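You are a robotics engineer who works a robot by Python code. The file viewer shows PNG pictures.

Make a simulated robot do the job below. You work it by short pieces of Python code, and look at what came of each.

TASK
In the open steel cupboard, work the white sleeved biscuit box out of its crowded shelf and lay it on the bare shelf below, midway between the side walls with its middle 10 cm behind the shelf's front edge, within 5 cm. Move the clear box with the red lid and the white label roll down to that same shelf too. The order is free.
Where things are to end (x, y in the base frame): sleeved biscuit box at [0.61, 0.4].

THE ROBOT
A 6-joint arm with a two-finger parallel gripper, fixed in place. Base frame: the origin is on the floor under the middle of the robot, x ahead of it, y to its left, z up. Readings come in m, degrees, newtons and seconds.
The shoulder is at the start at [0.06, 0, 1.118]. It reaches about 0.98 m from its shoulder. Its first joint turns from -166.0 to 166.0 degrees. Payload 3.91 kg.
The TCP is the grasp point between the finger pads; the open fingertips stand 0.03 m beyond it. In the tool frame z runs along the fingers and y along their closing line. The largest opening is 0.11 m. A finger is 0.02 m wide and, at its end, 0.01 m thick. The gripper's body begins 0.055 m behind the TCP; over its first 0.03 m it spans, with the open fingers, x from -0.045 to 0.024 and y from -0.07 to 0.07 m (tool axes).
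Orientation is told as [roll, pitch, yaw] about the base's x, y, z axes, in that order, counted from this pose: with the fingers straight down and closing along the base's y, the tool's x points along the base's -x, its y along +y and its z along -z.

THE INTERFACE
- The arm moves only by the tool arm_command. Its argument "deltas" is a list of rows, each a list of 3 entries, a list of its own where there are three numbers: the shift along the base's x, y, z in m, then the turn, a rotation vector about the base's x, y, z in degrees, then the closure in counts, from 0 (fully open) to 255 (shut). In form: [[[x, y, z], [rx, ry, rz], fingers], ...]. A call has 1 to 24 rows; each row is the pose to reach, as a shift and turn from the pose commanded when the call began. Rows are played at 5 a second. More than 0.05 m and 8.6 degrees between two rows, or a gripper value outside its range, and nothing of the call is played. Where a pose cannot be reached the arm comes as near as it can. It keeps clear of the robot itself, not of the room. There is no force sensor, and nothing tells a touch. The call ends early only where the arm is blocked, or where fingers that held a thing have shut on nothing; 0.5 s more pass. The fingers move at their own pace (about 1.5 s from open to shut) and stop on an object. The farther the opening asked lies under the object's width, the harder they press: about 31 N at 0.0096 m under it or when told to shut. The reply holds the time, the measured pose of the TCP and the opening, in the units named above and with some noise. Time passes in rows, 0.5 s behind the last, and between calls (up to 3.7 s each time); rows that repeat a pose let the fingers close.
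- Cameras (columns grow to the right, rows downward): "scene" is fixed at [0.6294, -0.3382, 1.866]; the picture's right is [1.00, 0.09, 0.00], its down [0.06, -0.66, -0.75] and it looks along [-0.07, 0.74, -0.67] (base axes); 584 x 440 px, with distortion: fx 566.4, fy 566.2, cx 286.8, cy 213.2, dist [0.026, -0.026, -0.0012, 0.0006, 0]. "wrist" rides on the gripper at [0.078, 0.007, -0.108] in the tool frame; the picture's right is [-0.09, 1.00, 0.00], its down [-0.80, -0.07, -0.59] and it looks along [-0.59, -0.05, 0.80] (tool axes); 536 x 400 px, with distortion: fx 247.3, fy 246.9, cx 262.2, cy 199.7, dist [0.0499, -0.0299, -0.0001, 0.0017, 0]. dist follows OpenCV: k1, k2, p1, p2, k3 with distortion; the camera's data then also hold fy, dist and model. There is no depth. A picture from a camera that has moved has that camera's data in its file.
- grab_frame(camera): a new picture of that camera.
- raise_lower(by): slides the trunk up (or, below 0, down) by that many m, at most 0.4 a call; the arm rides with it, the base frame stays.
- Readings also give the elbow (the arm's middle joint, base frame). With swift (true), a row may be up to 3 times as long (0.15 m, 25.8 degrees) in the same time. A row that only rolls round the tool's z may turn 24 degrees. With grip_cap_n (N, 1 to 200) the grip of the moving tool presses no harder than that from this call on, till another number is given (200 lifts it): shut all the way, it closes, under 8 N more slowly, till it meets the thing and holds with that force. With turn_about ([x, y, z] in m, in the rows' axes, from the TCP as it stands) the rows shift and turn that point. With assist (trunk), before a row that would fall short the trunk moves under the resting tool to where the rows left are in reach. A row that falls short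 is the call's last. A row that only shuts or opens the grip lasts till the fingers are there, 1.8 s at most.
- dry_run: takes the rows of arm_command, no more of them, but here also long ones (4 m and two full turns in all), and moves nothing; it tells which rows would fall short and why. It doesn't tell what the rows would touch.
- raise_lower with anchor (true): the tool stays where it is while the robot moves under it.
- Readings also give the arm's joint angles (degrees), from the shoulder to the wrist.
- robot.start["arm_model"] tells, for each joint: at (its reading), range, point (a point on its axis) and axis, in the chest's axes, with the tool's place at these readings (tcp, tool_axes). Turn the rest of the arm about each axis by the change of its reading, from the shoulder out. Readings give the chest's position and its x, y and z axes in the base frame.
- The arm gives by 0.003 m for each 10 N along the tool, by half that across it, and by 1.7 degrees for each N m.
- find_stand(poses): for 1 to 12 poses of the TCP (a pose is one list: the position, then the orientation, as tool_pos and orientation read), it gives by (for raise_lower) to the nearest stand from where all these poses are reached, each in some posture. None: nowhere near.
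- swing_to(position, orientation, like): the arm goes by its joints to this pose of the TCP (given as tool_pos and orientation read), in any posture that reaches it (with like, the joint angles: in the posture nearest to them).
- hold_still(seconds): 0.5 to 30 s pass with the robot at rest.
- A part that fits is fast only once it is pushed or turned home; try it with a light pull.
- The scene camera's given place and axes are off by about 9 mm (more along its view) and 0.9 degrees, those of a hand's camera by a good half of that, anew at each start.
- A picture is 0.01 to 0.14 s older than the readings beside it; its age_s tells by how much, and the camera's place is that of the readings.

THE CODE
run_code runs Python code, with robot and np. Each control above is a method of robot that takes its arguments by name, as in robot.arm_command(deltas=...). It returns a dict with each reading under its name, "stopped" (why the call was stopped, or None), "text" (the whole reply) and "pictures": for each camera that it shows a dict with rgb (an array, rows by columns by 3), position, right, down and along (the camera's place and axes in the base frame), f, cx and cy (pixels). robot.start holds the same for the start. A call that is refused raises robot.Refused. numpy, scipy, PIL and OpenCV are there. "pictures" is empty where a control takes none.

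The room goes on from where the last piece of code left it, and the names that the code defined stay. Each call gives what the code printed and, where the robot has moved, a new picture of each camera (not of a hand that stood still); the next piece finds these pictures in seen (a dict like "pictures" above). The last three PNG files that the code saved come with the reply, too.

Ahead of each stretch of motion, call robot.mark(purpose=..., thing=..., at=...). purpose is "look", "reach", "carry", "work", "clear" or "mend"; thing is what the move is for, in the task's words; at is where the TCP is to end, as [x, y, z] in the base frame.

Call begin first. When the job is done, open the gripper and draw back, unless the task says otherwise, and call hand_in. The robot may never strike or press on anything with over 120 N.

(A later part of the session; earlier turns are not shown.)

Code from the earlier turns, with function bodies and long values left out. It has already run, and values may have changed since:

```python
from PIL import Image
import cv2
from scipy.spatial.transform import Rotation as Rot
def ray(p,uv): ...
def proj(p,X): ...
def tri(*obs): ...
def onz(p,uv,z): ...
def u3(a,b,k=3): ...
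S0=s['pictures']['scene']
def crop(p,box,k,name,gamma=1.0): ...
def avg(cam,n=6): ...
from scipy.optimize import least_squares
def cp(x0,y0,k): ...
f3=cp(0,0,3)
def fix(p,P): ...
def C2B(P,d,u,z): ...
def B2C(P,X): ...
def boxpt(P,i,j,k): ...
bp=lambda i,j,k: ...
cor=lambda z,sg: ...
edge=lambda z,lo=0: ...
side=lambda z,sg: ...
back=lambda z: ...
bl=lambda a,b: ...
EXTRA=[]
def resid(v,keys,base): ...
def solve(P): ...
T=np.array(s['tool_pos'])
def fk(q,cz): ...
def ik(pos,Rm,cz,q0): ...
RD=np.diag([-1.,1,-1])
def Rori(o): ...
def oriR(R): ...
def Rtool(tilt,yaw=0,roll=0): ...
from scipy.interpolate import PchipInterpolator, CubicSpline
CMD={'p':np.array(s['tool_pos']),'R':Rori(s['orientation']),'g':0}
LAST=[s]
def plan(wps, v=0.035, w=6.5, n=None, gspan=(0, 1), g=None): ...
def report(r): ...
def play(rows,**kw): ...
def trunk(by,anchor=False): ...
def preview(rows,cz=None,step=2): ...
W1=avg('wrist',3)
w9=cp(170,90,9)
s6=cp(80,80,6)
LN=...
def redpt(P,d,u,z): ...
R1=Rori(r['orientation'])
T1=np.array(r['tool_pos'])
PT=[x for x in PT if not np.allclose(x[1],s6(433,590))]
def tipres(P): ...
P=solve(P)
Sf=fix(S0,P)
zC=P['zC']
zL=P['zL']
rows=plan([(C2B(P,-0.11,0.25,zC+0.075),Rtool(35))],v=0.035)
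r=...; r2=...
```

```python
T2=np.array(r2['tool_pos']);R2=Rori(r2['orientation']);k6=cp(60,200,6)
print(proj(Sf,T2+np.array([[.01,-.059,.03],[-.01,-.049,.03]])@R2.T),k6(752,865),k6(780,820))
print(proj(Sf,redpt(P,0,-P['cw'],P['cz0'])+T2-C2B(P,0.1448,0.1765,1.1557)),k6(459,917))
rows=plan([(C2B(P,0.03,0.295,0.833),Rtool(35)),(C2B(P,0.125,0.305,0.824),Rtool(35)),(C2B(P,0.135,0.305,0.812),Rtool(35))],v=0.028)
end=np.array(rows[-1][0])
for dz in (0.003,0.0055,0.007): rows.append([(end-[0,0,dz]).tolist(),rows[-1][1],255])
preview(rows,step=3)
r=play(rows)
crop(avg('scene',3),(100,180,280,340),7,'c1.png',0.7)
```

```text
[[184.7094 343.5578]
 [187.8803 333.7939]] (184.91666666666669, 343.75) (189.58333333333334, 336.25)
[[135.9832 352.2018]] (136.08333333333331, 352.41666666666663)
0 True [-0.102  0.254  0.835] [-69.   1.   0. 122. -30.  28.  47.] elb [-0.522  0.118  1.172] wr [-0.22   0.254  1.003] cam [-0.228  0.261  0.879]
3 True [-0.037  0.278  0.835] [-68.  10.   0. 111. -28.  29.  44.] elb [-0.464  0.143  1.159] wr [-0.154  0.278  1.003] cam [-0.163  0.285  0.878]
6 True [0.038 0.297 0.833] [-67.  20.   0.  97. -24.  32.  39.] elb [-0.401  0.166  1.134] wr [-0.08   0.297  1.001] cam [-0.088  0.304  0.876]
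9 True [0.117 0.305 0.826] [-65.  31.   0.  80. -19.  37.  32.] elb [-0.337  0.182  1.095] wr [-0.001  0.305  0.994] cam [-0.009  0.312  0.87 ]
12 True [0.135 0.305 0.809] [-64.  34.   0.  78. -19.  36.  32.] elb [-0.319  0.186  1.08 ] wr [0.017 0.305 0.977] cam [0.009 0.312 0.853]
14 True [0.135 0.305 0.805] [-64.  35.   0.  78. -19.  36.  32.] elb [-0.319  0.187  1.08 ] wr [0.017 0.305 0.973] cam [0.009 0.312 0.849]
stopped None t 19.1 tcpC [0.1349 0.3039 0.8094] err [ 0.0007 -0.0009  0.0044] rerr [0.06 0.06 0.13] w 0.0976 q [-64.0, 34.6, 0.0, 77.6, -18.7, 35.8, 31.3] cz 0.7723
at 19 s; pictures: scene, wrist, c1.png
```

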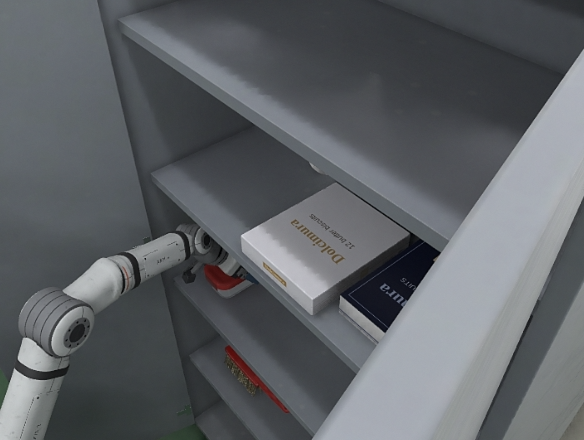

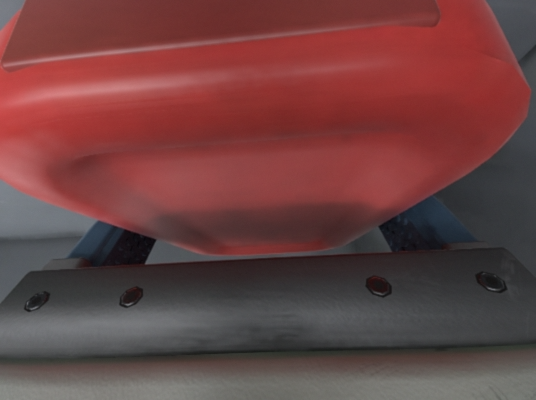

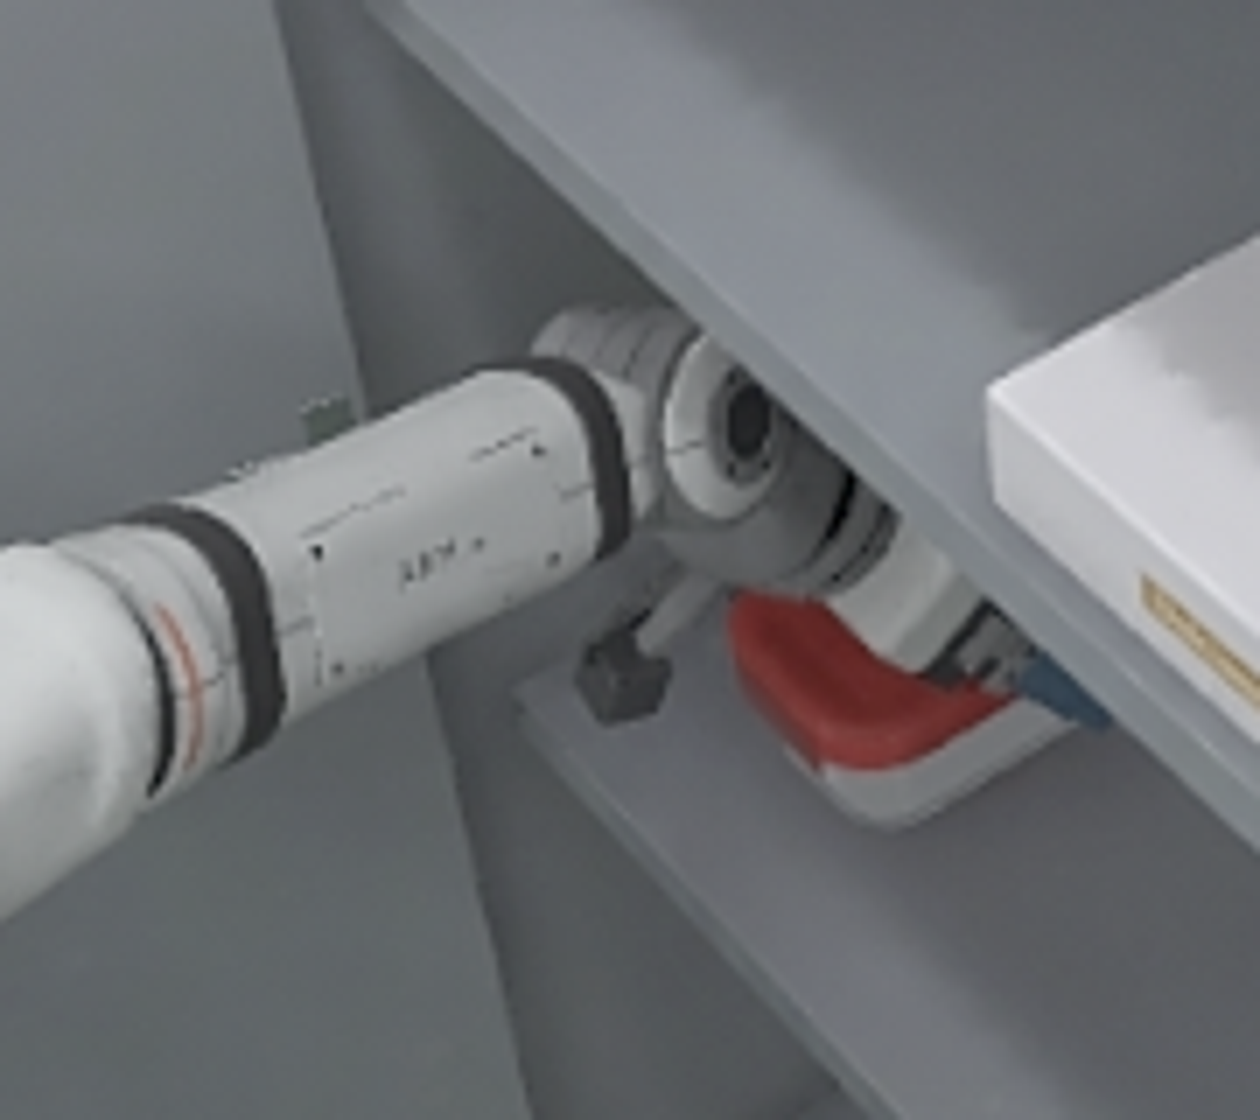

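```python
zL=0.759
robot.mark(purpose='clear',thing='clear box with the red lid',at=C2B(P,-.06,.24,.83).tolist())
r=play([[[0,0,0.003],[0,0,0],0],[[0,0,0.004],[0,0,0],0]])
if r['width']>0.107:
    rows=plan([(C2B(P,0.02,0.304,0.83),Rtool(35)),(C2B(P,-0.06,0.24,0.83),Rtool(35))],v=0.035);preview(rows,step=1)
    r=play(rows)
    W3=avg('wrist',2)
    robot.mark(purpose='reach',thing='white label roll',at=C2B(P,.31,.19,zC+.035).tolist())
    if not r['stopped']:
        r=trunk(0.39)
        W4=avg('wrist',3)
        crop(W3,(0,0,536,270),3,'c1.png',0.8)
        crop(W4,(170,140,330,260),9,'c2.png',0.8)
```

```text
stopped None t 19.8 tcpC [0.135  0.304  0.8093] err [ 0.0007 -0.0007  0.0003] rerr [ 0.13 -0.01  0.33] w 0.1098 q [-64.0, 34.6, 0.0, 77.5, -18.7, 35.8, 31.3] cz 0.7721
0 True [0.124 0.308 0.812] [-65.  33.   0.  80. -20.  36.  33.] elb [-0.328  0.186  1.087] wr [0.006 0.308 0.98 ] cam [-0.002  0.315  0.856]
1 True [0.101 0.313 0.817] [-66.  30.   0.  84. -21.  35.  35.] elb [-0.346  0.185  1.1  ] wr [-0.017  0.313  0.985] cam [-0.025  0.32   0.861]
2 True [0.068 0.316 0.824] [-67.  25.   0.  90. -23.  34.  39.] elb [-0.373  0.18   1.117] wr [-0.05   0.316  0.992] cam [-0.058  0.323  0.868]
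3 True [0.038 0.312 0.829] [-68.  21.   0.  96. -25.  33.  41.] elb [-0.397  0.173  1.131] wr [-0.079  0.312  0.997] cam [-0.088  0.319  0.873]
4 True [0.014 0.3   0.83 ] [-68.  18.   0. 101. -26.  31.  42.] elb [-0.418  0.163  1.142] wr [-0.104  0.3    0.998] cam [-0.112  0.307  0.874]
5 True [-0.01   0.284  0.83 ] [-67.  14.   0. 106. -27.  30.  43.] elb [-0.44   0.152  1.151] wr [-0.128  0.284  0.998] cam [-0.136  0.291  0.874]
6 True [-0.035  0.263  0.83 ] [-66.  10.   0. 112. -27.  28.  42.] elb [-0.464  0.14   1.16 ] wr [-0.153  0.264  0.998] cam [-0.161  0.27   0.874]
7 True [-0.052  0.248  0.83 ] [-65.   7.   0. 115. -27.  27.  41.] elb [-0.481  0.131  1.164] wr [-0.169  0.248  0.998] cam [-0.178  0.255  0.874]
8 True [-0.06  0.24  0.83] [-65.   6.   0. 117. -26.  26.  40.] elb [-0.489  0.127  1.166] wr [-0.178  0.24   0.998] cam [-0.186  0.247  0.874]
stopped None t 22.0 tcpC [-0.0597  0.239   0.8301] err [ 0.0009 -0.0005  0.0001] rerr [0.25 0.1  0.04] w 0.1098 q [-64.4, 5.6, 0.0, 117.2, -25.9, 25.9, 40.0] cz 0.7722
stopped None t 27.2 tcpC [-0.0592  0.2407  1.2182] err [ 0.0001  0.0011 -0.0018] rerr [0.19 0.04 0.18] w 0.1098 q [-64.5, 5.9, 0.0, 117.1, -26.1, 25.9, 40.1] cz 1.1625
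at 27 s; pictures: scene, wrist, c1.png, c2.png
```

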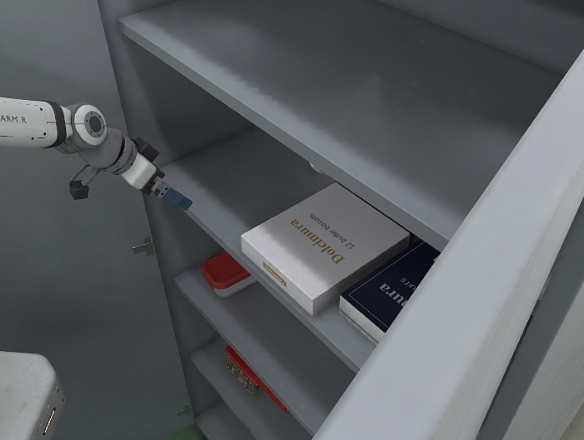

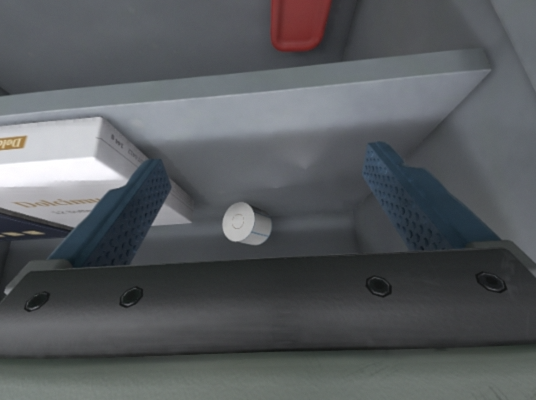

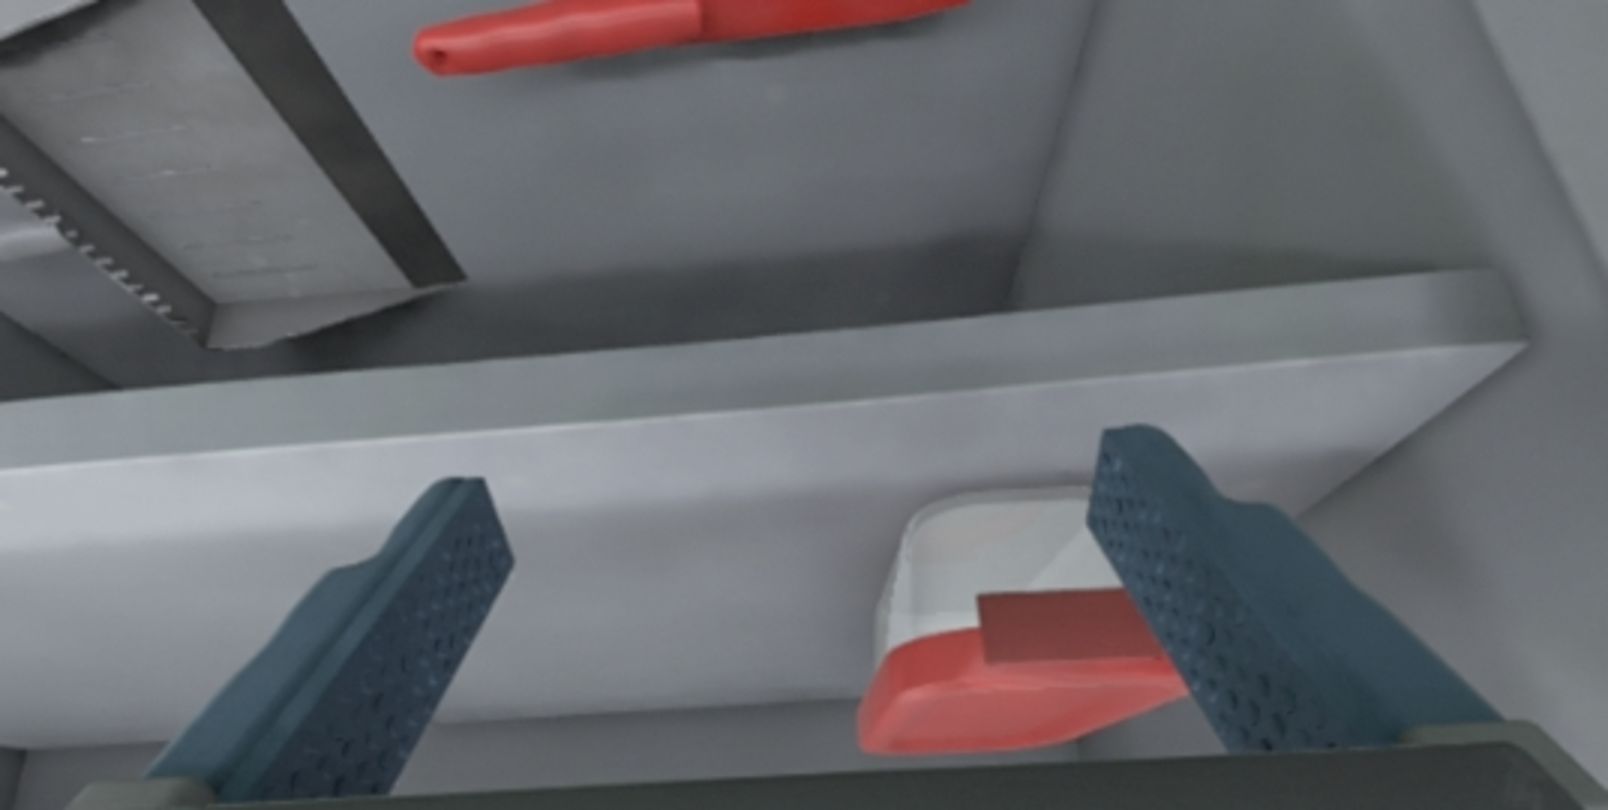

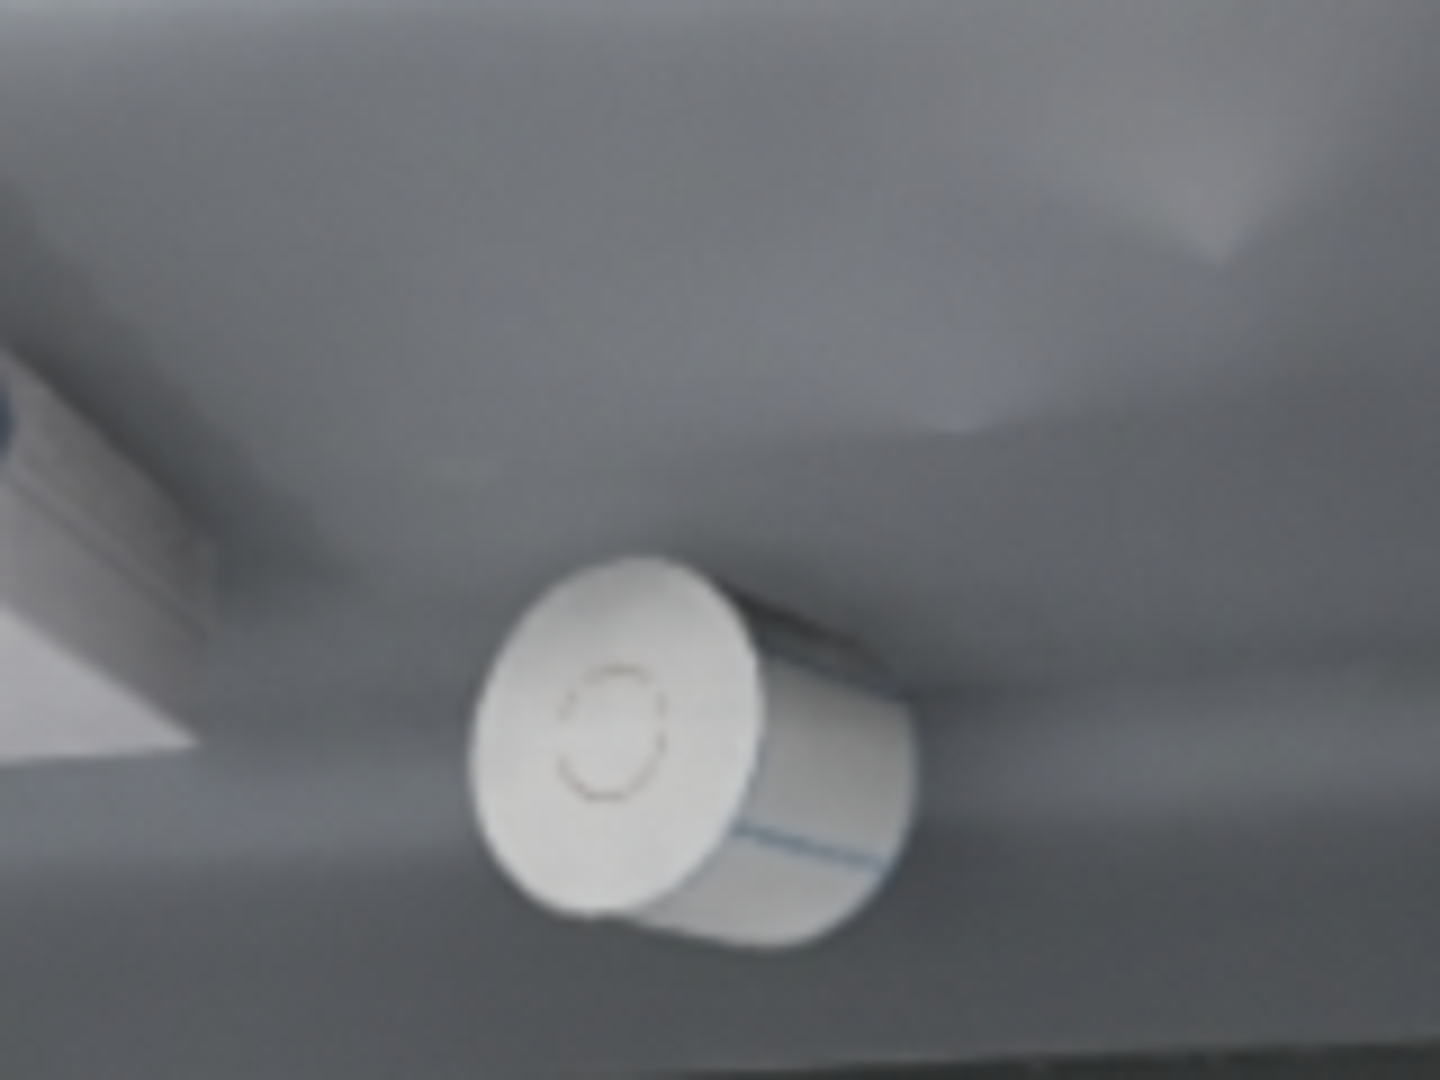

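```python
for uv in [f3(20,470),f3(400,440),f3(800,406),f3(1300,359)]: LN.append((W3,uv,edge('zL')))
for uv in [f3(20,399),f3(400,368),f3(800,334),f3(1300,285)]: LN.append((W3,uv,edge('zL',1)))
q9=cp(170,140,9)
PT+=[(W3,f3(1528,342),cor('zL',1)),(W4,q9(203,744),bp(1,1,1))]
EXTRA.append(lambda P:(P['zC']-P['zL']-0.3465)/0.001)
P=solve(P);zC=P['zC'];zL=P['zL'];Sf=fix(S0,P)
W4f=fix(W4,P);W1f=fix(W1,P);W3f=fix(W3,P)
print('clip',B2C(P,onz(W3f,f3(977,594),zL+P['cz0'])),B2C(P,onz(W3f,f3(1120,588),zL+P['cz0'])))
ROLL=[(W4f,q9(*x),-1) for x in [(645,556),(540,605),(485,700),(472,780),(505,865),(590,916),(690,875),(748,790),(762,705),(725,600)]]
ROLL+=[(W4f,q9(*x),1) for x in [(912,720),(915,790),(885,865),(830,930),(770,948)]]
ROLL+=[(W1f,w9(*x),-1) for x in [(690,1180),(740,1250),(825,1282),(920,1250),(985,1180)]]+[(W1f,w9(*x),1) for x in [(1158,1140),(1130,1240),(1060,1305),(990,1323)]]
def circ(v,sg):
    d,u,a,rad,L=v;a=np.radians(a);t=np.linspace(0,2*np.pi,1440)
    dd=d+sg*L/2*np.cos(a)-rad*np.cos(t)*np.sin(a);uu=u+sg*L/2*np.sin(a)+rad*np.cos(t)*np.cos(a)
    return C2B(P,dd,uu,zC+rad+rad*np.sin(t)).T
def rres(v):
    return [cv2.pointPolygonTest(proj(p,circ(v,sg)).astype(np.float32),tuple(map(float,uv)),True) for p,uv,sg in ROLL]
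R_=least_squares(rres,[.31,.19,35,.035,.05],diff_step=1e-3,x_scale=[.01,.01,3,.003,.005]);print(R_.x,R_.fun.round(1));RV=R_.x
im=cv2.resize(seen['scene']['rgb'],None,fx=8,fy=8,interpolation=cv2.INTER_CUBIC)
for sg in(-1,1): cv2.polylines(im,[((proj(Sf,circ(RV,sg))+.5)*8).astype(np.int32)],True,(0,255,0),1)
Image.fromarray(im[100*8:200*8,270*8:390*8]).save('c1.png')
```

```text
th=44.7259(0.2032) ox=0.5320(0.0011) oy=0.3218(0.0015) W=0.4206(0.0014) zU=1.4519(0.0017) zC=1.1064(0.0013) zL=0.7597(0.0011) zL2=0.4097(0.0036) t=0.0229(0.0004) D=0.4161(0.0030) bu=-0.0016(0.0011) bd=0.1311(0.0008) ba=0.1088(0.1531) bw=0.1977(0.0008) bl=0.2400(0.0014) bh=0.0420(0.0006) sx=-0.0043(0.0029) sy=-0.0043(0.0029) sz=-0.0016(0.0035) sa=-0.1383(0.1271) sb=0.0068(0.1545) sc=0.5013(0.1500) wx=-0.0013(0.0008) wy=0.0014(0.0007) wz=0.0174(0.0010) wa=0.2940(0.1237) wb=-0.1140(0.1624) wc=-0.1536(0.1225) rd=0.0556(0.0012) ru=0.1782(0.0011) ra=0.1613(1.1139) cw=0.0247(0.0003) cz0=0.0406(0.0009) cz1=0.0613(0.0009)
[-0.6 -0.8  0.6 -0.7 -0.2  0.1 -0.9  0.5  1.1  0.9 -0.   0.1 -0.2 -0.4
  1.3  0.5  0.6  0.5 -0.   0.5 -0.3 -1.1 -0.4 -0.3 -0.9  0.9 -0.9 -0.3
  0.5 -0.2 -1.5 -0.3  0.2 -0.1 -0.1  0.4 -1.2 -0.5 -0.2 -0.2 -0.5  0.1
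  0.1  0.   0.4 -0.1 -0.2 -0.4  0.3 -0.3  0.7  0.4  0.6  0.6  0.6  0.2
  0.1  0.9 -0.7 -0.4  0.7  0.2 -0.5 -0.6 -0.1  0.6  0.1 -0.8 -0.9 -0.5
  1.2 -0.3 -0.4 -0.1  0.8 -0.9  0.4 -1.   0.3 -0.7 -0.6 -0.8 -0.8 -0.1
  0.6 -0.3  0.1 -0.1 -0.1  0.9  0.5  0.8  0.1  0.2 -0.3 -0.1  0.4 -0.7
 -1.3 -3.3 -3.   0.9 -0.   0.2  0.4 -0.2  0.5  0.8 -0.3 -1.2 -0.   0.7
  0.5  0.  -0.7 -0.7 -0.2 -0.2  0.   0.8 -0.4  0.5  3.5  0.8 -0.3 -0.4
 -1.7 -2.   0.6  0.4  0.7  0.3 -0.9 -0.1 -1.2  0.1  0.3]
clip [0.0435 0.29   0.8003] [0.047  0.3321 0.8003]
[ 0.3052  0.1877 28.8554  0.038   0.0599] [-0.3  0.1  0.2 -0.2  0.4  0.4  0.3 -0.  -0.   0.1 -0.1 -0.   0.5 -0.1
  0.1 -0.2 -0.  -0.2 -0.1 -0.1  0.2 -0.4 -0.3 -0.2]
at 27 s; pictures: c1.png
```

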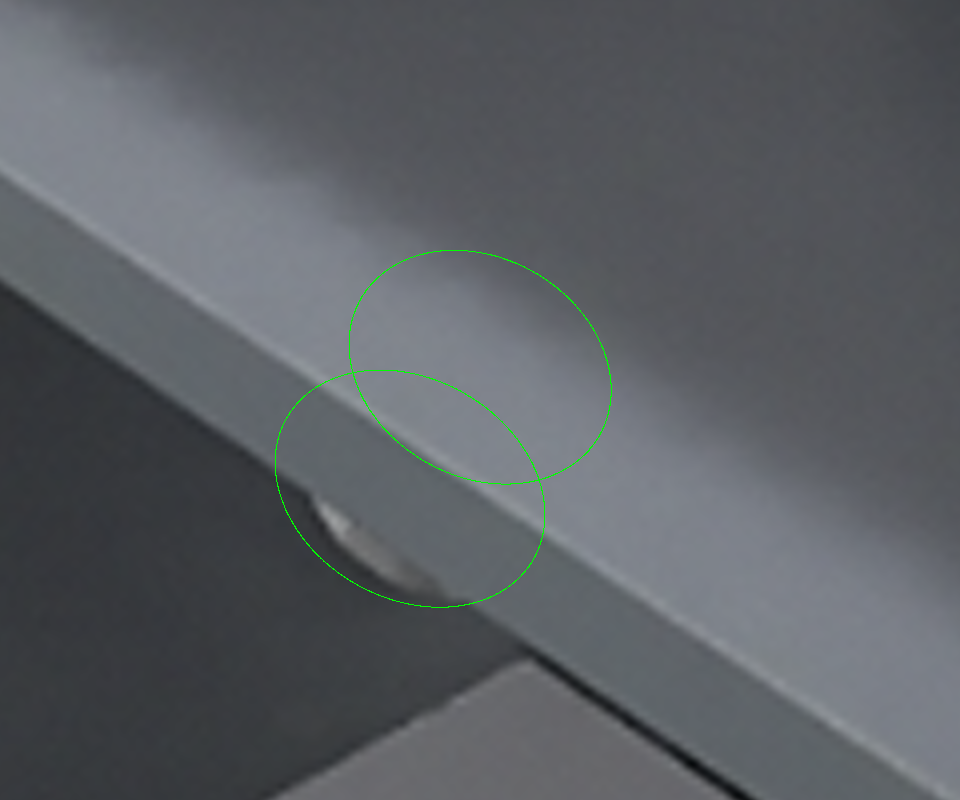

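```python
def plan(wps,v=0.035,w=6.5,n=None,gspan=(0,1),g=None):
    Q=Rot.from_euler('z',P['th'],degrees=True).as_matrix()
    ps=(np.array([CMD['p']]+[x[0] for x in wps])-CMD['p'])@Q
    rs=np.array([np.zeros(3)]+[Rot.from_matrix(x[1]@CMD['R'].T).as_rotvec(degrees=True) for x in wps])@Q
    seg=np.maximum(np.maximum(np.linalg.norm(np.diff(ps,axis=0),axis=1)/v,np.linalg.norm(np.diff(rs,axis=0),axis=1)/w),1e-3)
    k=np.r_[0,np.cumsum(seg)];f=PchipInterpolator(k,np.c_[ps,rs])
    if n is None: n=int(np.ceil(k[-1]))+2
    vel=np.minimum(1,np.minimum(np.arange(n)+1,n-np.arange(n))/3.);t=np.cumsum(vel)/vel.sum()
    g0=CMD['g'];g=g0 if g is None else g
    rows=[]
    for i,x in enumerate(f(t*k[-1])):
        a=np.clip(((i+1)/n-gspan[0])/(gspan[1]-gspan[0]),0,1)
        rows.append([(Q@x[:3]).round(5).tolist(),(Q@x[3:]).round(3).tolist(),int(round(g0+(g-g0)*a))])
    return rows
def shelfdist(X):
    c=B2C(P,X);return min(np.hypot(max(0,-c[0]),max(0,c[2]-z,z-P['t']-c[2])) for z in (P['zU'],P['zC'],P['zL']))
def preview(rows,cz=None,step=2,q=None):
    q=LAST[0]['joint angles'] if q is None else q;cz=cz or LAST[0]['chest position'][2]
    for i,r in enumerate(rows):
        p=CMD['p']+r[0];R=Rot.from_rotvec(r[1],degrees=True).as_matrix()@CMD['R']
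        q,ok=ik(p,R,cz,q);pts=fk(q,cz)[2]
        cl=min(shelfdist(pts[4]+a*(pts[5]-pts[4])) for a in np.linspace(-.2,1,25))-.04
        if i%step==0 or i==len(rows)-1 or not ok or cl<.015: print(i,ok,B2C(P,p).round(3),q.round(0),'elb',B2C(P,pts[3]).round(3),'wr',B2C(P,pts[5]).round(3),'cam',B2C(P,p+R@[.078,.007,-.108]).round(3),'clear %.3f'%cl)
    return q
# camera housing in the tool frame, from three scene pictures
def tooltri(obs):
    A=np.zeros((3,3));b=np.zeros(3)
    for T_,R_,uv in obs:
        o,d=ray(Sf,uv);o=R_.T@(o-T_);d=R_.T@d;M=np.eye(3)-np.outer(d,d);A+=M;b+=M@o
    return np.linalg.solve(A,b)
print('camera body',tooltri([(T,RD,f3(282,442)),(T1,R1,s6(222,672)),(T2,R2,k6(245,838))]))
ya=np.radians(29)
pre=C2B(P,0.31-0.085*np.cos(ya),0.188-0.085*np.sin(ya),zC+0.07)
rows=plan([(C2B(P,0.08,0.185,zC+0.078),Rtool(43,15)),(pre,Rtool(47,29))],v=0.035);preview(rows,step=1)
print(robot.dry_run(deltas=rows)['text'])
rows2=plan([(pre,Rtool(47,29)),(C2B(P,0.31,0.188,zC+0.042),Rtool(47,29))],v=0.035);preview(rows2[-1:],step=1)
print(robot.dry_run(deltas=rows2)['text'])
```

```text
camera body [ 0.0876  0.0085 -0.1207]
0 True [-0.05   0.238  1.217] [-63.   7.   0. 117. -25.  24.  38.] elb [-0.482  0.13   1.556] wr [-0.17   0.236  1.383] cam [-0.176  0.242  1.259] clear 0.136
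1 True [-0.032  0.229  1.21 ] [-61.   9.   0. 116. -22.  21.  32.] elb [-0.468  0.131  1.552] wr [-0.155  0.222  1.374] cam [-0.159  0.229  1.25 ] clear 0.124
2 True [-0.004  0.216  1.201] [-58.  12.   0. 114. -15.  16.  19.] elb [-0.446  0.13   1.546] wr [-0.132  0.202  1.361] cam [-0.132  0.209  1.237] clear 0.108
3 True [0.025 0.205 1.194] [-55.  15.   0. 111.  -1.  13.   2.] elb [-0.422  0.128  1.539] wr [-0.107  0.183  1.35 ] cam [-0.104  0.19   1.225] clear 0.093
4 True [0.054 0.194 1.188] [-52.  19.   0. 108.  17.  12. -20.] elb [-0.398  0.124  1.529] wr [-0.08   0.164  1.34 ] cam [-0.075  0.173  1.216] clear 0.080
5 True [0.083 0.184 1.184] [-50.  23.   0. 103.  31.  14. -38.] elb [-0.374  0.12   1.518] wr [-0.052  0.147  1.334] cam [-0.045  0.156  1.21 ] clear 0.068
6 True [0.112 0.175 1.182] [-48.  26.   0.  98.  40.  17. -49.] elb [-0.351  0.114  1.504] wr [-0.023  0.131  1.329] cam [-0.014  0.141  1.205] clear 0.056
7 True [0.143 0.167 1.18 ] [-46.  30.   0.  92.  44.  20. -57.] elb [-0.327  0.108  1.488] wr [0.007 0.115 1.324] cam [0.017 0.127 1.201] clear 0.045
8 True [0.173 0.159 1.178] [-44.  35.   0.  85.  46.  24. -60.] elb [-0.302  0.102  1.469] wr [0.038 0.101 1.321] cam [0.05  0.113 1.197] clear 0.036
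9 True [0.204 0.153 1.177] [-43.  40.   0.  77.  45.  28. -62.] elb [-0.278  0.096  1.447] wr [0.071 0.087 1.318] cam [0.083 0.1   1.195] clear 0.029
10 True [0.225 0.149 1.176] [-43.  43.   0.  70.  44.  32. -62.] elb [-0.261  0.092  1.429] wr [0.093 0.078 1.317] cam [0.105 0.093 1.193] clear 0.026
11 True [0.236 0.147 1.176] [-42.  45.   0.  67.  44.  34. -61.] elb [-0.253  0.09   1.419] wr [0.104 0.074 1.316] cam [0.117 0.089 1.193] clear 0.026
every row is in reach
0 True [0.31  0.188 1.148] [-46.  62.   0.  39.  32.  41. -45.] elb [-0.192  0.109  1.319] wr [0.179 0.115 1.288] cam [0.191 0.13  1.165] clear 0.066
every row is in reach
at 27 s; pictures: scene, wrist
```

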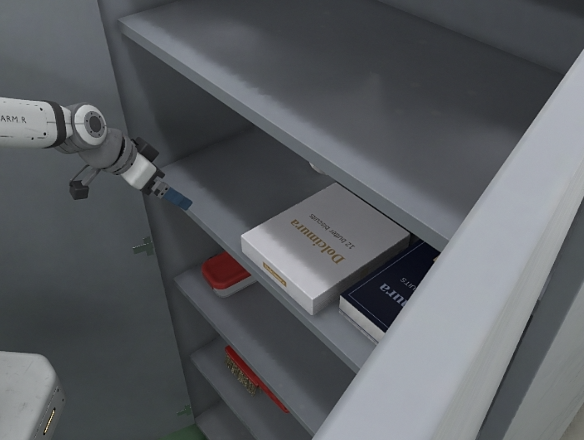

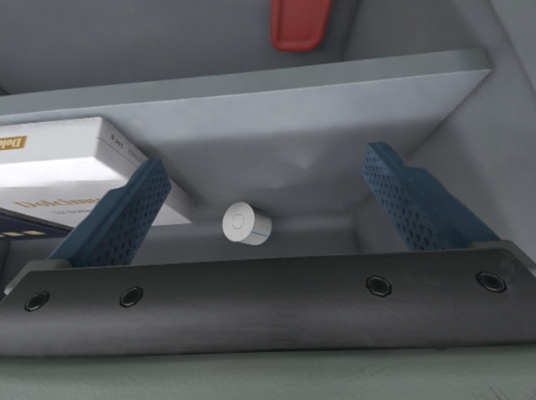

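```python
pre=C2B(P,0.311-0.075*np.cos(ya),0.188-0.075*np.sin(ya),zC+0.071)
rows=plan([(C2B(P,0.11,0.193,zC+0.072),Rtool(42,16)),(pre,Rtool(47,29))],v=0.03);preview(rows,step=2)
r=play(rows)
W5=avg('wrist',3);crop(W5,(140,40,420,270),5,'c1.png',0.8)
```

```text
0 True [-0.05   0.24   1.217] [-64.   7.   0. 116. -25.  25.  38.] elb [-0.481  0.131  1.555] wr [-0.169  0.238  1.384] cam [-0.176  0.245  1.259] clear 0.135
2 True [-0.005  0.227  1.2  ] [-59.  12.   0. 113. -18.  19.  25.] elb [-0.443  0.134  1.545] wr [-0.129  0.216  1.363] cam [-0.132  0.222  1.239] clear 0.105
4 True [0.05  0.211 1.185] [-55.  19.   0. 106.   1.  15.  -2.] elb [-0.397  0.132  1.528] wr [-0.079  0.187  1.343] cam [-0.078  0.195  1.219] clear 0.076
6 True [0.105 0.194 1.179] [-51.  26.   0.  98.  24.  16. -30.] elb [-0.353  0.125  1.505] wr [-0.026  0.158  1.331] cam [-0.022  0.166  1.207] clear 0.056
8 True [0.161 0.178 1.178] [-47.  33.   0.  87.  37.  22. -48.] elb [-0.311  0.114  1.477] wr [0.028 0.127 1.325] cam [0.036 0.138 1.202] clear 0.036
10 True [0.217 0.16  1.177] [-44.  42.   0.  73.  41.  30. -57.] elb [-0.268  0.1    1.437] wr [0.085 0.095 1.32 ] cam [0.096 0.108 1.196] clear 0.025
12 True [0.245 0.152 1.177] [-43.  47.   0.  64.  42.  35. -59.] elb [-0.246  0.092  1.41 ] wr [0.114 0.079 1.317] cam [0.126 0.094 1.194] clear 0.025
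stopped None t 30.3 tcpC [0.2443 0.1524 1.1755] err [-0.0013 -0.0002 -0.0019] rerr [ 0.19 -0.06 -0.03] w 0.1098 q [-42.6, 46.4, 0.0, 64.2, 42.4, 34.3, -59.4] cz 1.1625
at 30 s; pictures: scene, wrist, c1.png
```

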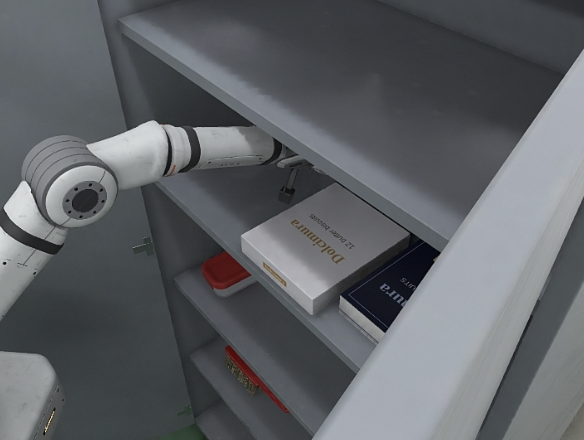

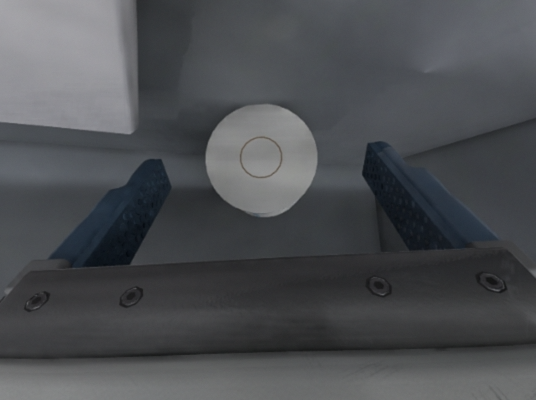

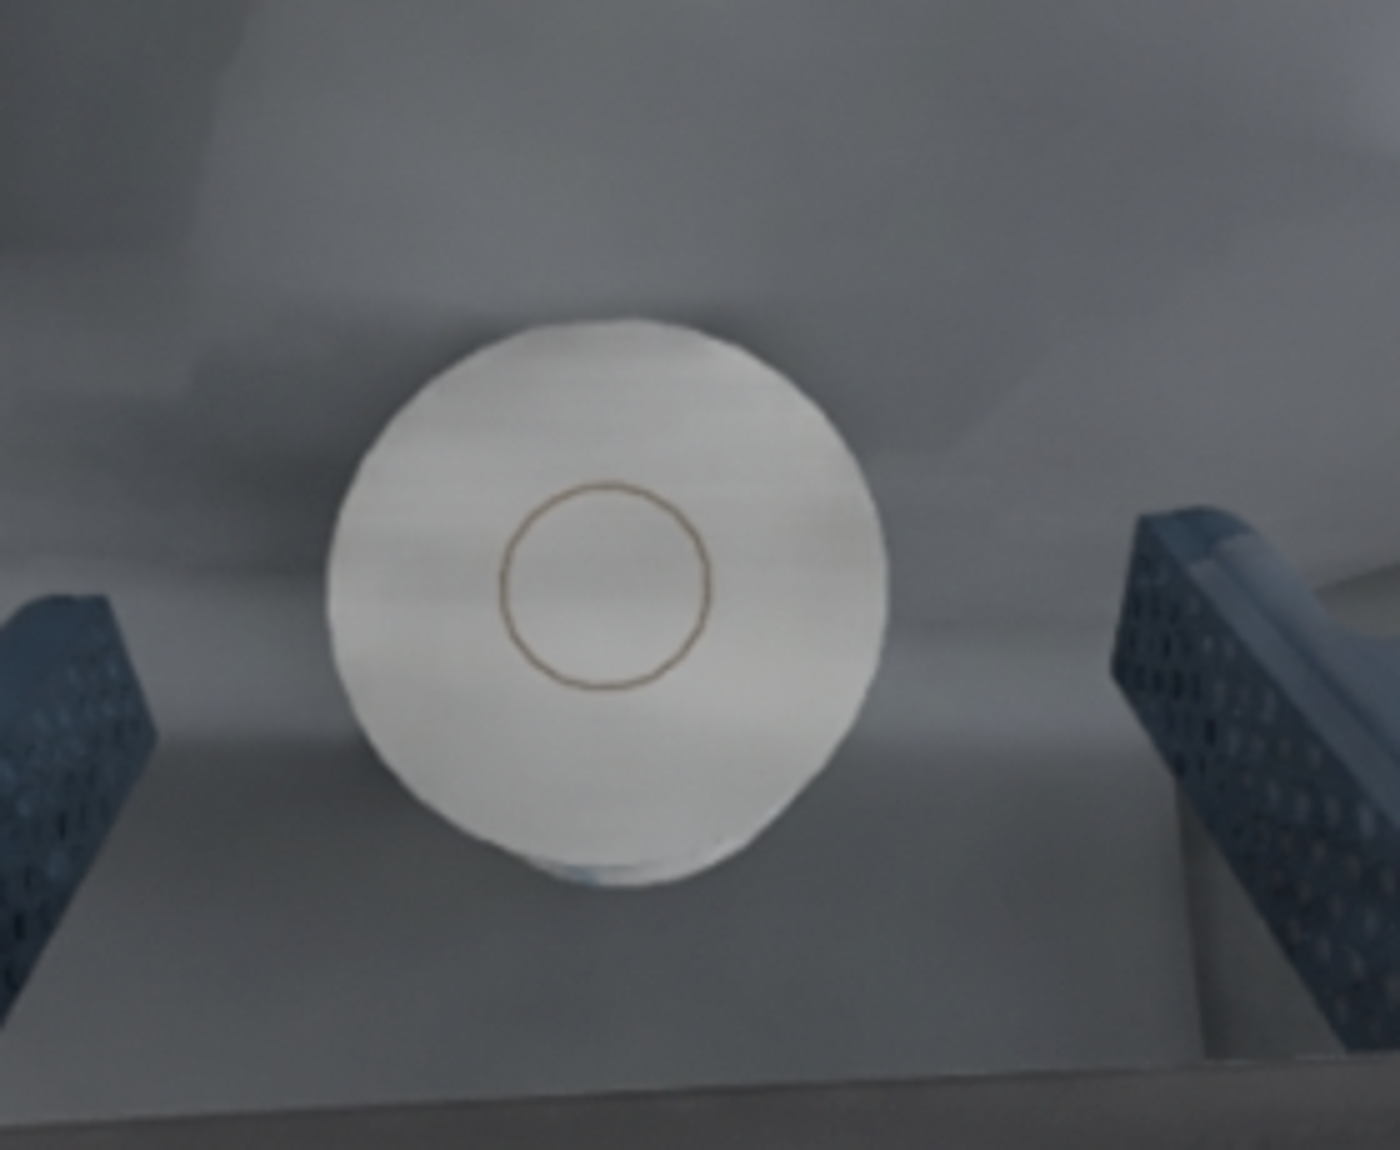

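```python
z5=cp(140,40,5);W5f=fix(W5,P)
ROLL+=[(W5f,z5(*x),-1) for x in [(630,319),(480,350),(365,455),(327,590),(355,720),(440,812),(820,405),(888,580),(860,705),(790,803),(740,346)]]+[(W5f,z5(630,886),1)]
def circ(v,sg):
    d,u,a,rad,L,dz=v;a=np.radians(a);t=np.linspace(0,2*np.pi,1440)
    dd=d+sg*L/2*np.cos(a)-rad*np.cos(t)*np.sin(a);uu=u+sg*L/2*np.sin(a)+rad*np.cos(t)*np.cos(a)
    return C2B(P,dd,uu,dz+rad*np.sin(t)).T
R_=least_squares(rres,[.31,.19,30,.038,.06,zC+.038],diff_step=1e-3,x_scale=[.01,.01,3,.003,.005,.005]);print(R_.x,R_.fun.round(1),R_.x[5]-R_.x[3]-zC);RV=R_.x
print(B2C(P,onz(W5f,(131,134),zC+P['bh'])),B2C(P,boxpt(P,1,1,1)))
```

```text
[ 0.3148  0.1867 28.7419  0.0379  0.0603  1.1444] [-1.8 -1.2 -0.7 -0.7  0.5  1.1  1.1  0.4 -0.1 -0.9 -0.7 -0.2  0.8  0.5
  0.7  0.   0.8  0.9  0.6  0.1 -0.6 -0.4  0.2  0.7  0.9  0.6 -0.  -0.
 -0.7 -0.1  0.   0.2  0.  -1.4  0.4 -0.4] 4.9624989117758034e-05
[0.2605 0.0965 1.1485] [0.2509 0.0975 1.1485]
at 30 s; pictures: none, as the robot has not moved
```

```python
g=C2B(P,0.310,0.1843,zC+0.043)
rows=plan([(C2B(P,0.285,0.171,zC+0.061),Rtool(47,29)),(g,Rtool(47,29))],v=0.02)
r=play(rows)
if not r['stopped']:
    r=play([[[0,0,0],[0,0,0],255]],grip_cap_n=20)
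rg=r
```

```text
stopped None t 32.0 tcpC [0.3085 0.184  1.1489] err [-0.0008 -0.0013 -0.0005] rerr [ 0.19 -0.06 -0.03] w 0.1098 q [-45.3, 61.2, 0.0, 39.8, 32.7, 40.3, -46.4] cz 1.1625
stopped None t 33.8 tcpC [0.3087 0.1835 1.1492] err [-0.0003 -0.0015 -0.0002] rerr [ 0.27 -0.15  0.2 ] w 0.0758 q [-45.3, 61.4, 0.0, 39.3, 32.5, 40.5, -46.1] cz 1.1625
at 34 s; pictures: scene, wrist
```

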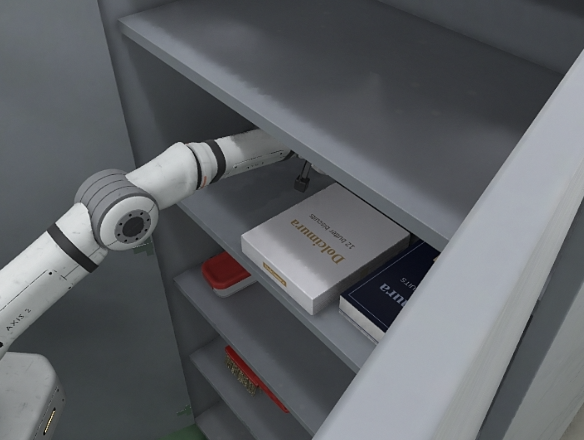

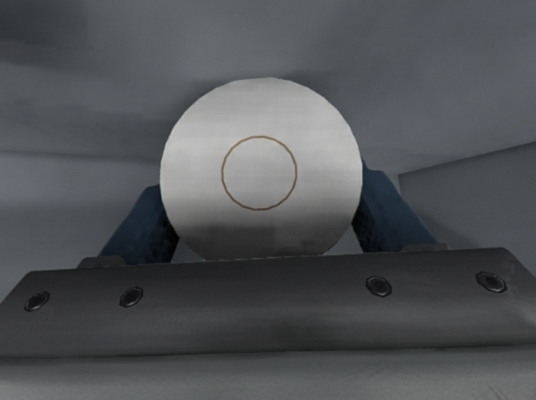

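```python
robot.mark(purpose='carry',thing='white label roll',at=C2B(P,.15,.185,zL+.043).tolist())
rows=plan([(C2B(P,0.297,0.186,zC+0.060),Rtool(47,27)),(C2B(P,0.11,0.188,zC+0.067),Rtool(43,12)),(C2B(P,-0.075,0.185,1.187),Rtool(38,0))],v=0.035);preview(rows,step=2)
print(robot.dry_run(deltas=rows)['text'])
r=play(rows)
if not r['stopped'] and r['width']>0.07:
    r=trunk(-0.36)
    W6=avg('wrist',2);crop(W6,(0,0,536,270),3,'c1.png',0.8)
```

```text
0 True [0.304 0.185 1.16 ] [-46.  59.   0.  42.  32.  40. -45.] elb [-0.199  0.109  1.335] wr [0.171 0.115 1.3  ] cam [0.184 0.13  1.177] clear 0.053
2 True [0.26  0.187 1.169] [-47.  48.   0.  61.  32.  30. -43.] elb [-0.237  0.115  1.399] wr [0.123 0.128 1.31 ] cam [0.136 0.141 1.187] clear 0.030
4 True [0.193 0.188 1.171] [-48.  37.   0.  81.  30.  20. -39.] elb [-0.289  0.121  1.457] wr [0.054 0.143 1.316] cam [0.065 0.154 1.192] clear 0.034
6 True [0.122 0.188 1.173] [-50.  28.   0.  96.  21.  14. -26.] elb [-0.342  0.125  1.498] wr [-0.015  0.157  1.322] cam [-0.007  0.166  1.198] clear 0.057
8 True [0.056 0.188 1.177] [-52.  20.   0. 108.   2.  11.  -3.] elb [-0.392  0.126  1.526] wr [-0.079  0.168  1.33 ] cam [-0.074  0.176  1.205] clear 0.087
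10 True [-0.01   0.187  1.181] [-55.  12.   0. 118. -20.  11.  25.] elb [-0.445  0.124  1.546] wr [-0.141  0.178  1.339] cam [-0.139  0.185  1.214] clear 0.127
12 True [-0.064  0.185  1.186] [-57.   5.   0. 125. -31.  14.  40.] elb [-0.491  0.119  1.558] wr [-0.191  0.184  1.347] cam [-0.192  0.191  1.222] clear 0.168
13 True [-0.075  0.185  1.187] [-57.   4.   0. 127. -33.  15.  42.] elb [-0.5    0.118  1.559] wr [-0.201  0.185  1.349] cam [-0.203  0.192  1.224] clear 0.177
every row is in reach
stopped None t 37.0 tcpC [-0.0757  0.1851  1.1858] err [-0.0006 -0.0005 -0.0012] rerr [ 0.08 -0.2   0.11] w 0.0757 q [-57.4, 3.5, 0.0, 127.0, -33.2, 14.3, 42.2] cz 1.1625
stopped None t 41.8 tcpC [-0.0754  0.1836  0.8265] err [ 0.0007 -0.0013 -0.0005] rerr [ 0.08 -0.2   0.11] w 0.0757 q [-57.4, 3.5, 0.0, 126.9, -32.8, 14.3, 41.8] cz 0.8033
at 42 s; pictures: scene, wrist, c1.png
```

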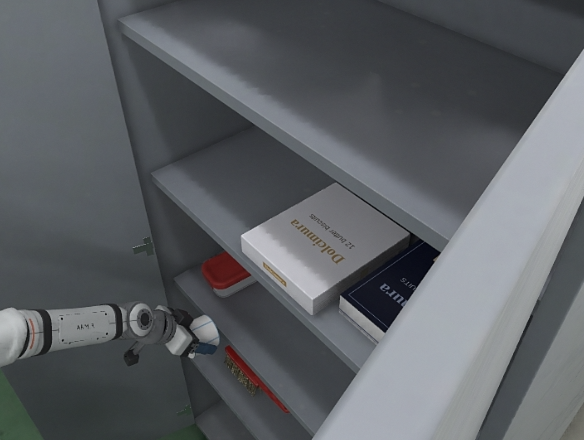

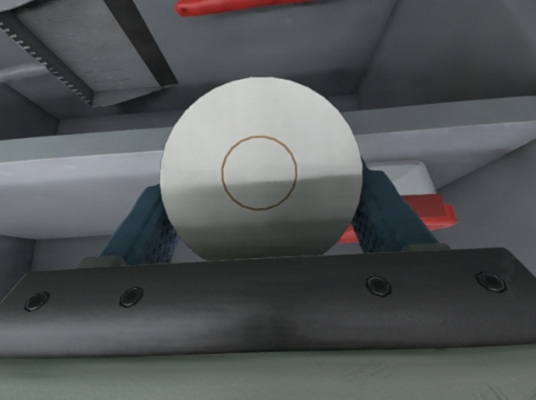

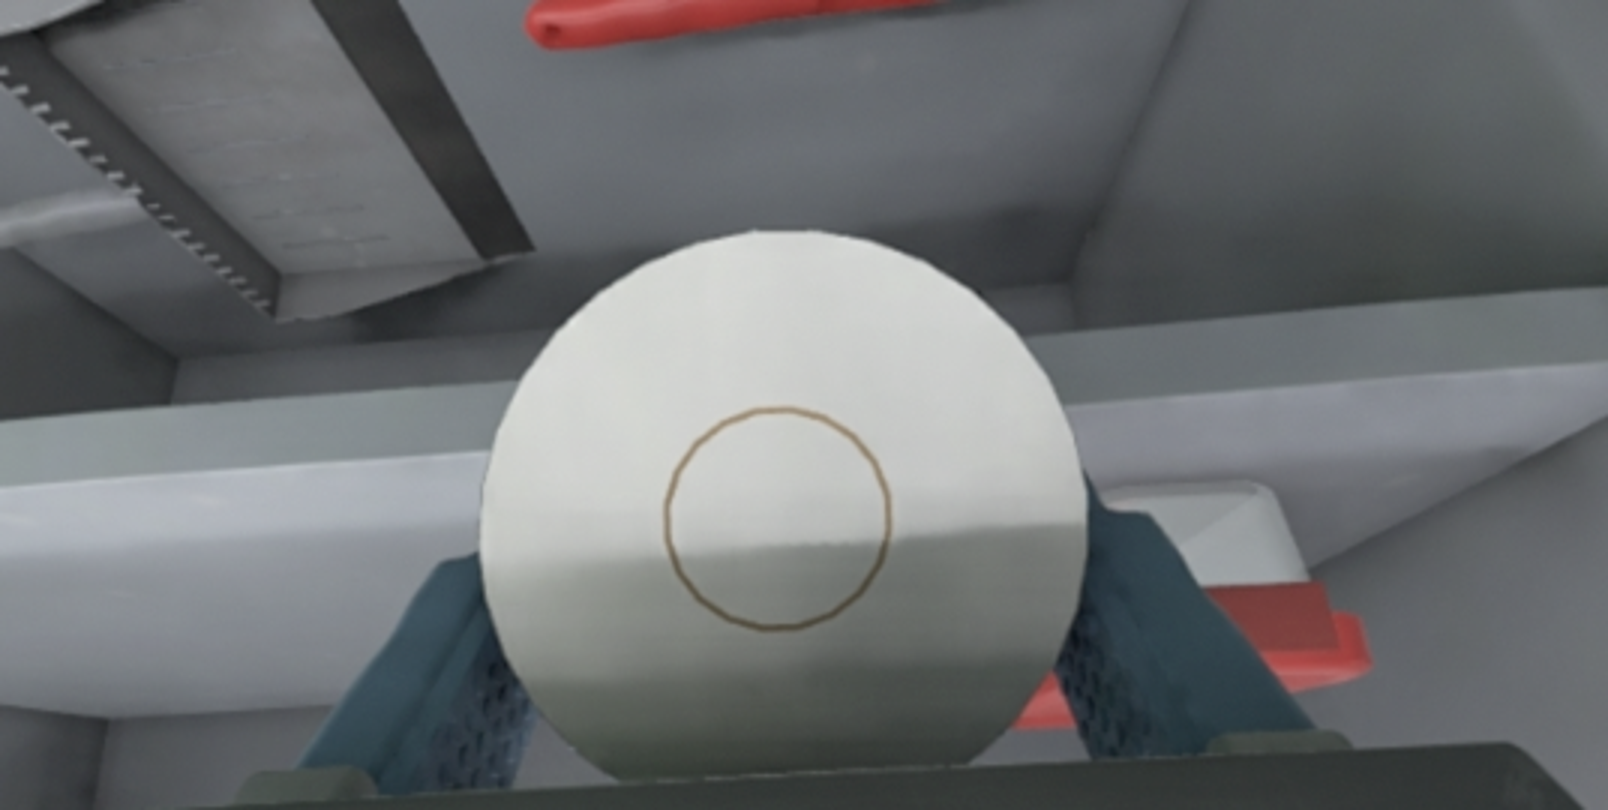

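```python
rows=plan([(C2B(P,0.135,0.182,zL+0.06),Rtool(46,0)),(C2B(P,0.15,0.182,zL+0.048),Rtool(47,0))],v=0.03)
end=np.array(rows[-1][0])
for dz in (0.003,0.005,0.006): rows.append([(end-[0,0,dz]).tolist(),rows[-1][1],255])
preview(rows,step=2)
r=play(rows)
if not r['stopped']:
    robot.mark(purpose='clear',thing='white label roll',at=C2B(P,-.06,.1,.85).tolist())
    r=play([[[0,0,0],[0,0,0],35]])
```

```text
0 True [-0.064  0.185  0.827] [-57.   5.   0. 125. -32.  14.  41.] elb [-0.49   0.119  1.198] wr [-0.191  0.185  0.988] cam [-0.192  0.192  0.864] clear 0.173
2 True [-0.01   0.184  0.827] [-55.  12.   0. 117. -30.  14.  38.] elb [-0.447  0.125  1.188] wr [-0.141  0.184  0.984] cam [-0.139  0.191  0.86 ] clear 0.132
4 True [0.049 0.183 0.825] [-54.  18.   0. 109. -29.  13.  35.] elb [-0.402  0.13   1.171] wr [-0.088  0.183  0.978] cam [-0.082  0.19   0.854] clear 0.098
6 True [0.102 0.182 0.823] [-53.  25.   0. 100. -29.  13.  34.] elb [-0.362  0.134  1.151] wr [-0.041  0.182  0.969] cam [-0.029  0.189  0.845] clear 0.077
8 True [0.143 0.182 0.815] [-53.  30.   0.  94. -30.  12.  35.] elb [-0.331  0.136  1.131] wr [-0.006  0.182  0.956] cam [0.011 0.189 0.833] clear 0.069
10 True [0.15  0.182 0.805] [-53.  32.   0.  93. -34.  10.  39.] elb [-0.322  0.137  1.124] wr [0.    0.182 0.944] cam [0.018 0.189 0.821] clear 0.074
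12 True [0.15  0.182 0.802] [-53.  32.   0.  93. -36.  10.  41.] elb [-0.321  0.137  1.123] wr [0.    0.182 0.941] cam [0.018 0.189 0.818] clear 0.076
stopped None t 44.6 tcpC [0.1503 0.1821 0.8025] err [0.0002 0.0002 0.0008] rerr [0.05 0.05 0.05] w 0.0757 q [-52.6, 31.7, 0.0, 93.2, -35.4, 9.9, 40.4] cz 0.8037
stopped None t 45.4 tcpC [0.1499 0.182  0.8013] err [-0.     -0.0001 -0.0004] rerr [ 0.12 -0.02  0.05] w 0.0947 q [-52.7, 31.8, 0.0, 93.4, -36.2, 9.8, 41.3] cz 0.8036
at 45 s; pictures: scene, wrist
```

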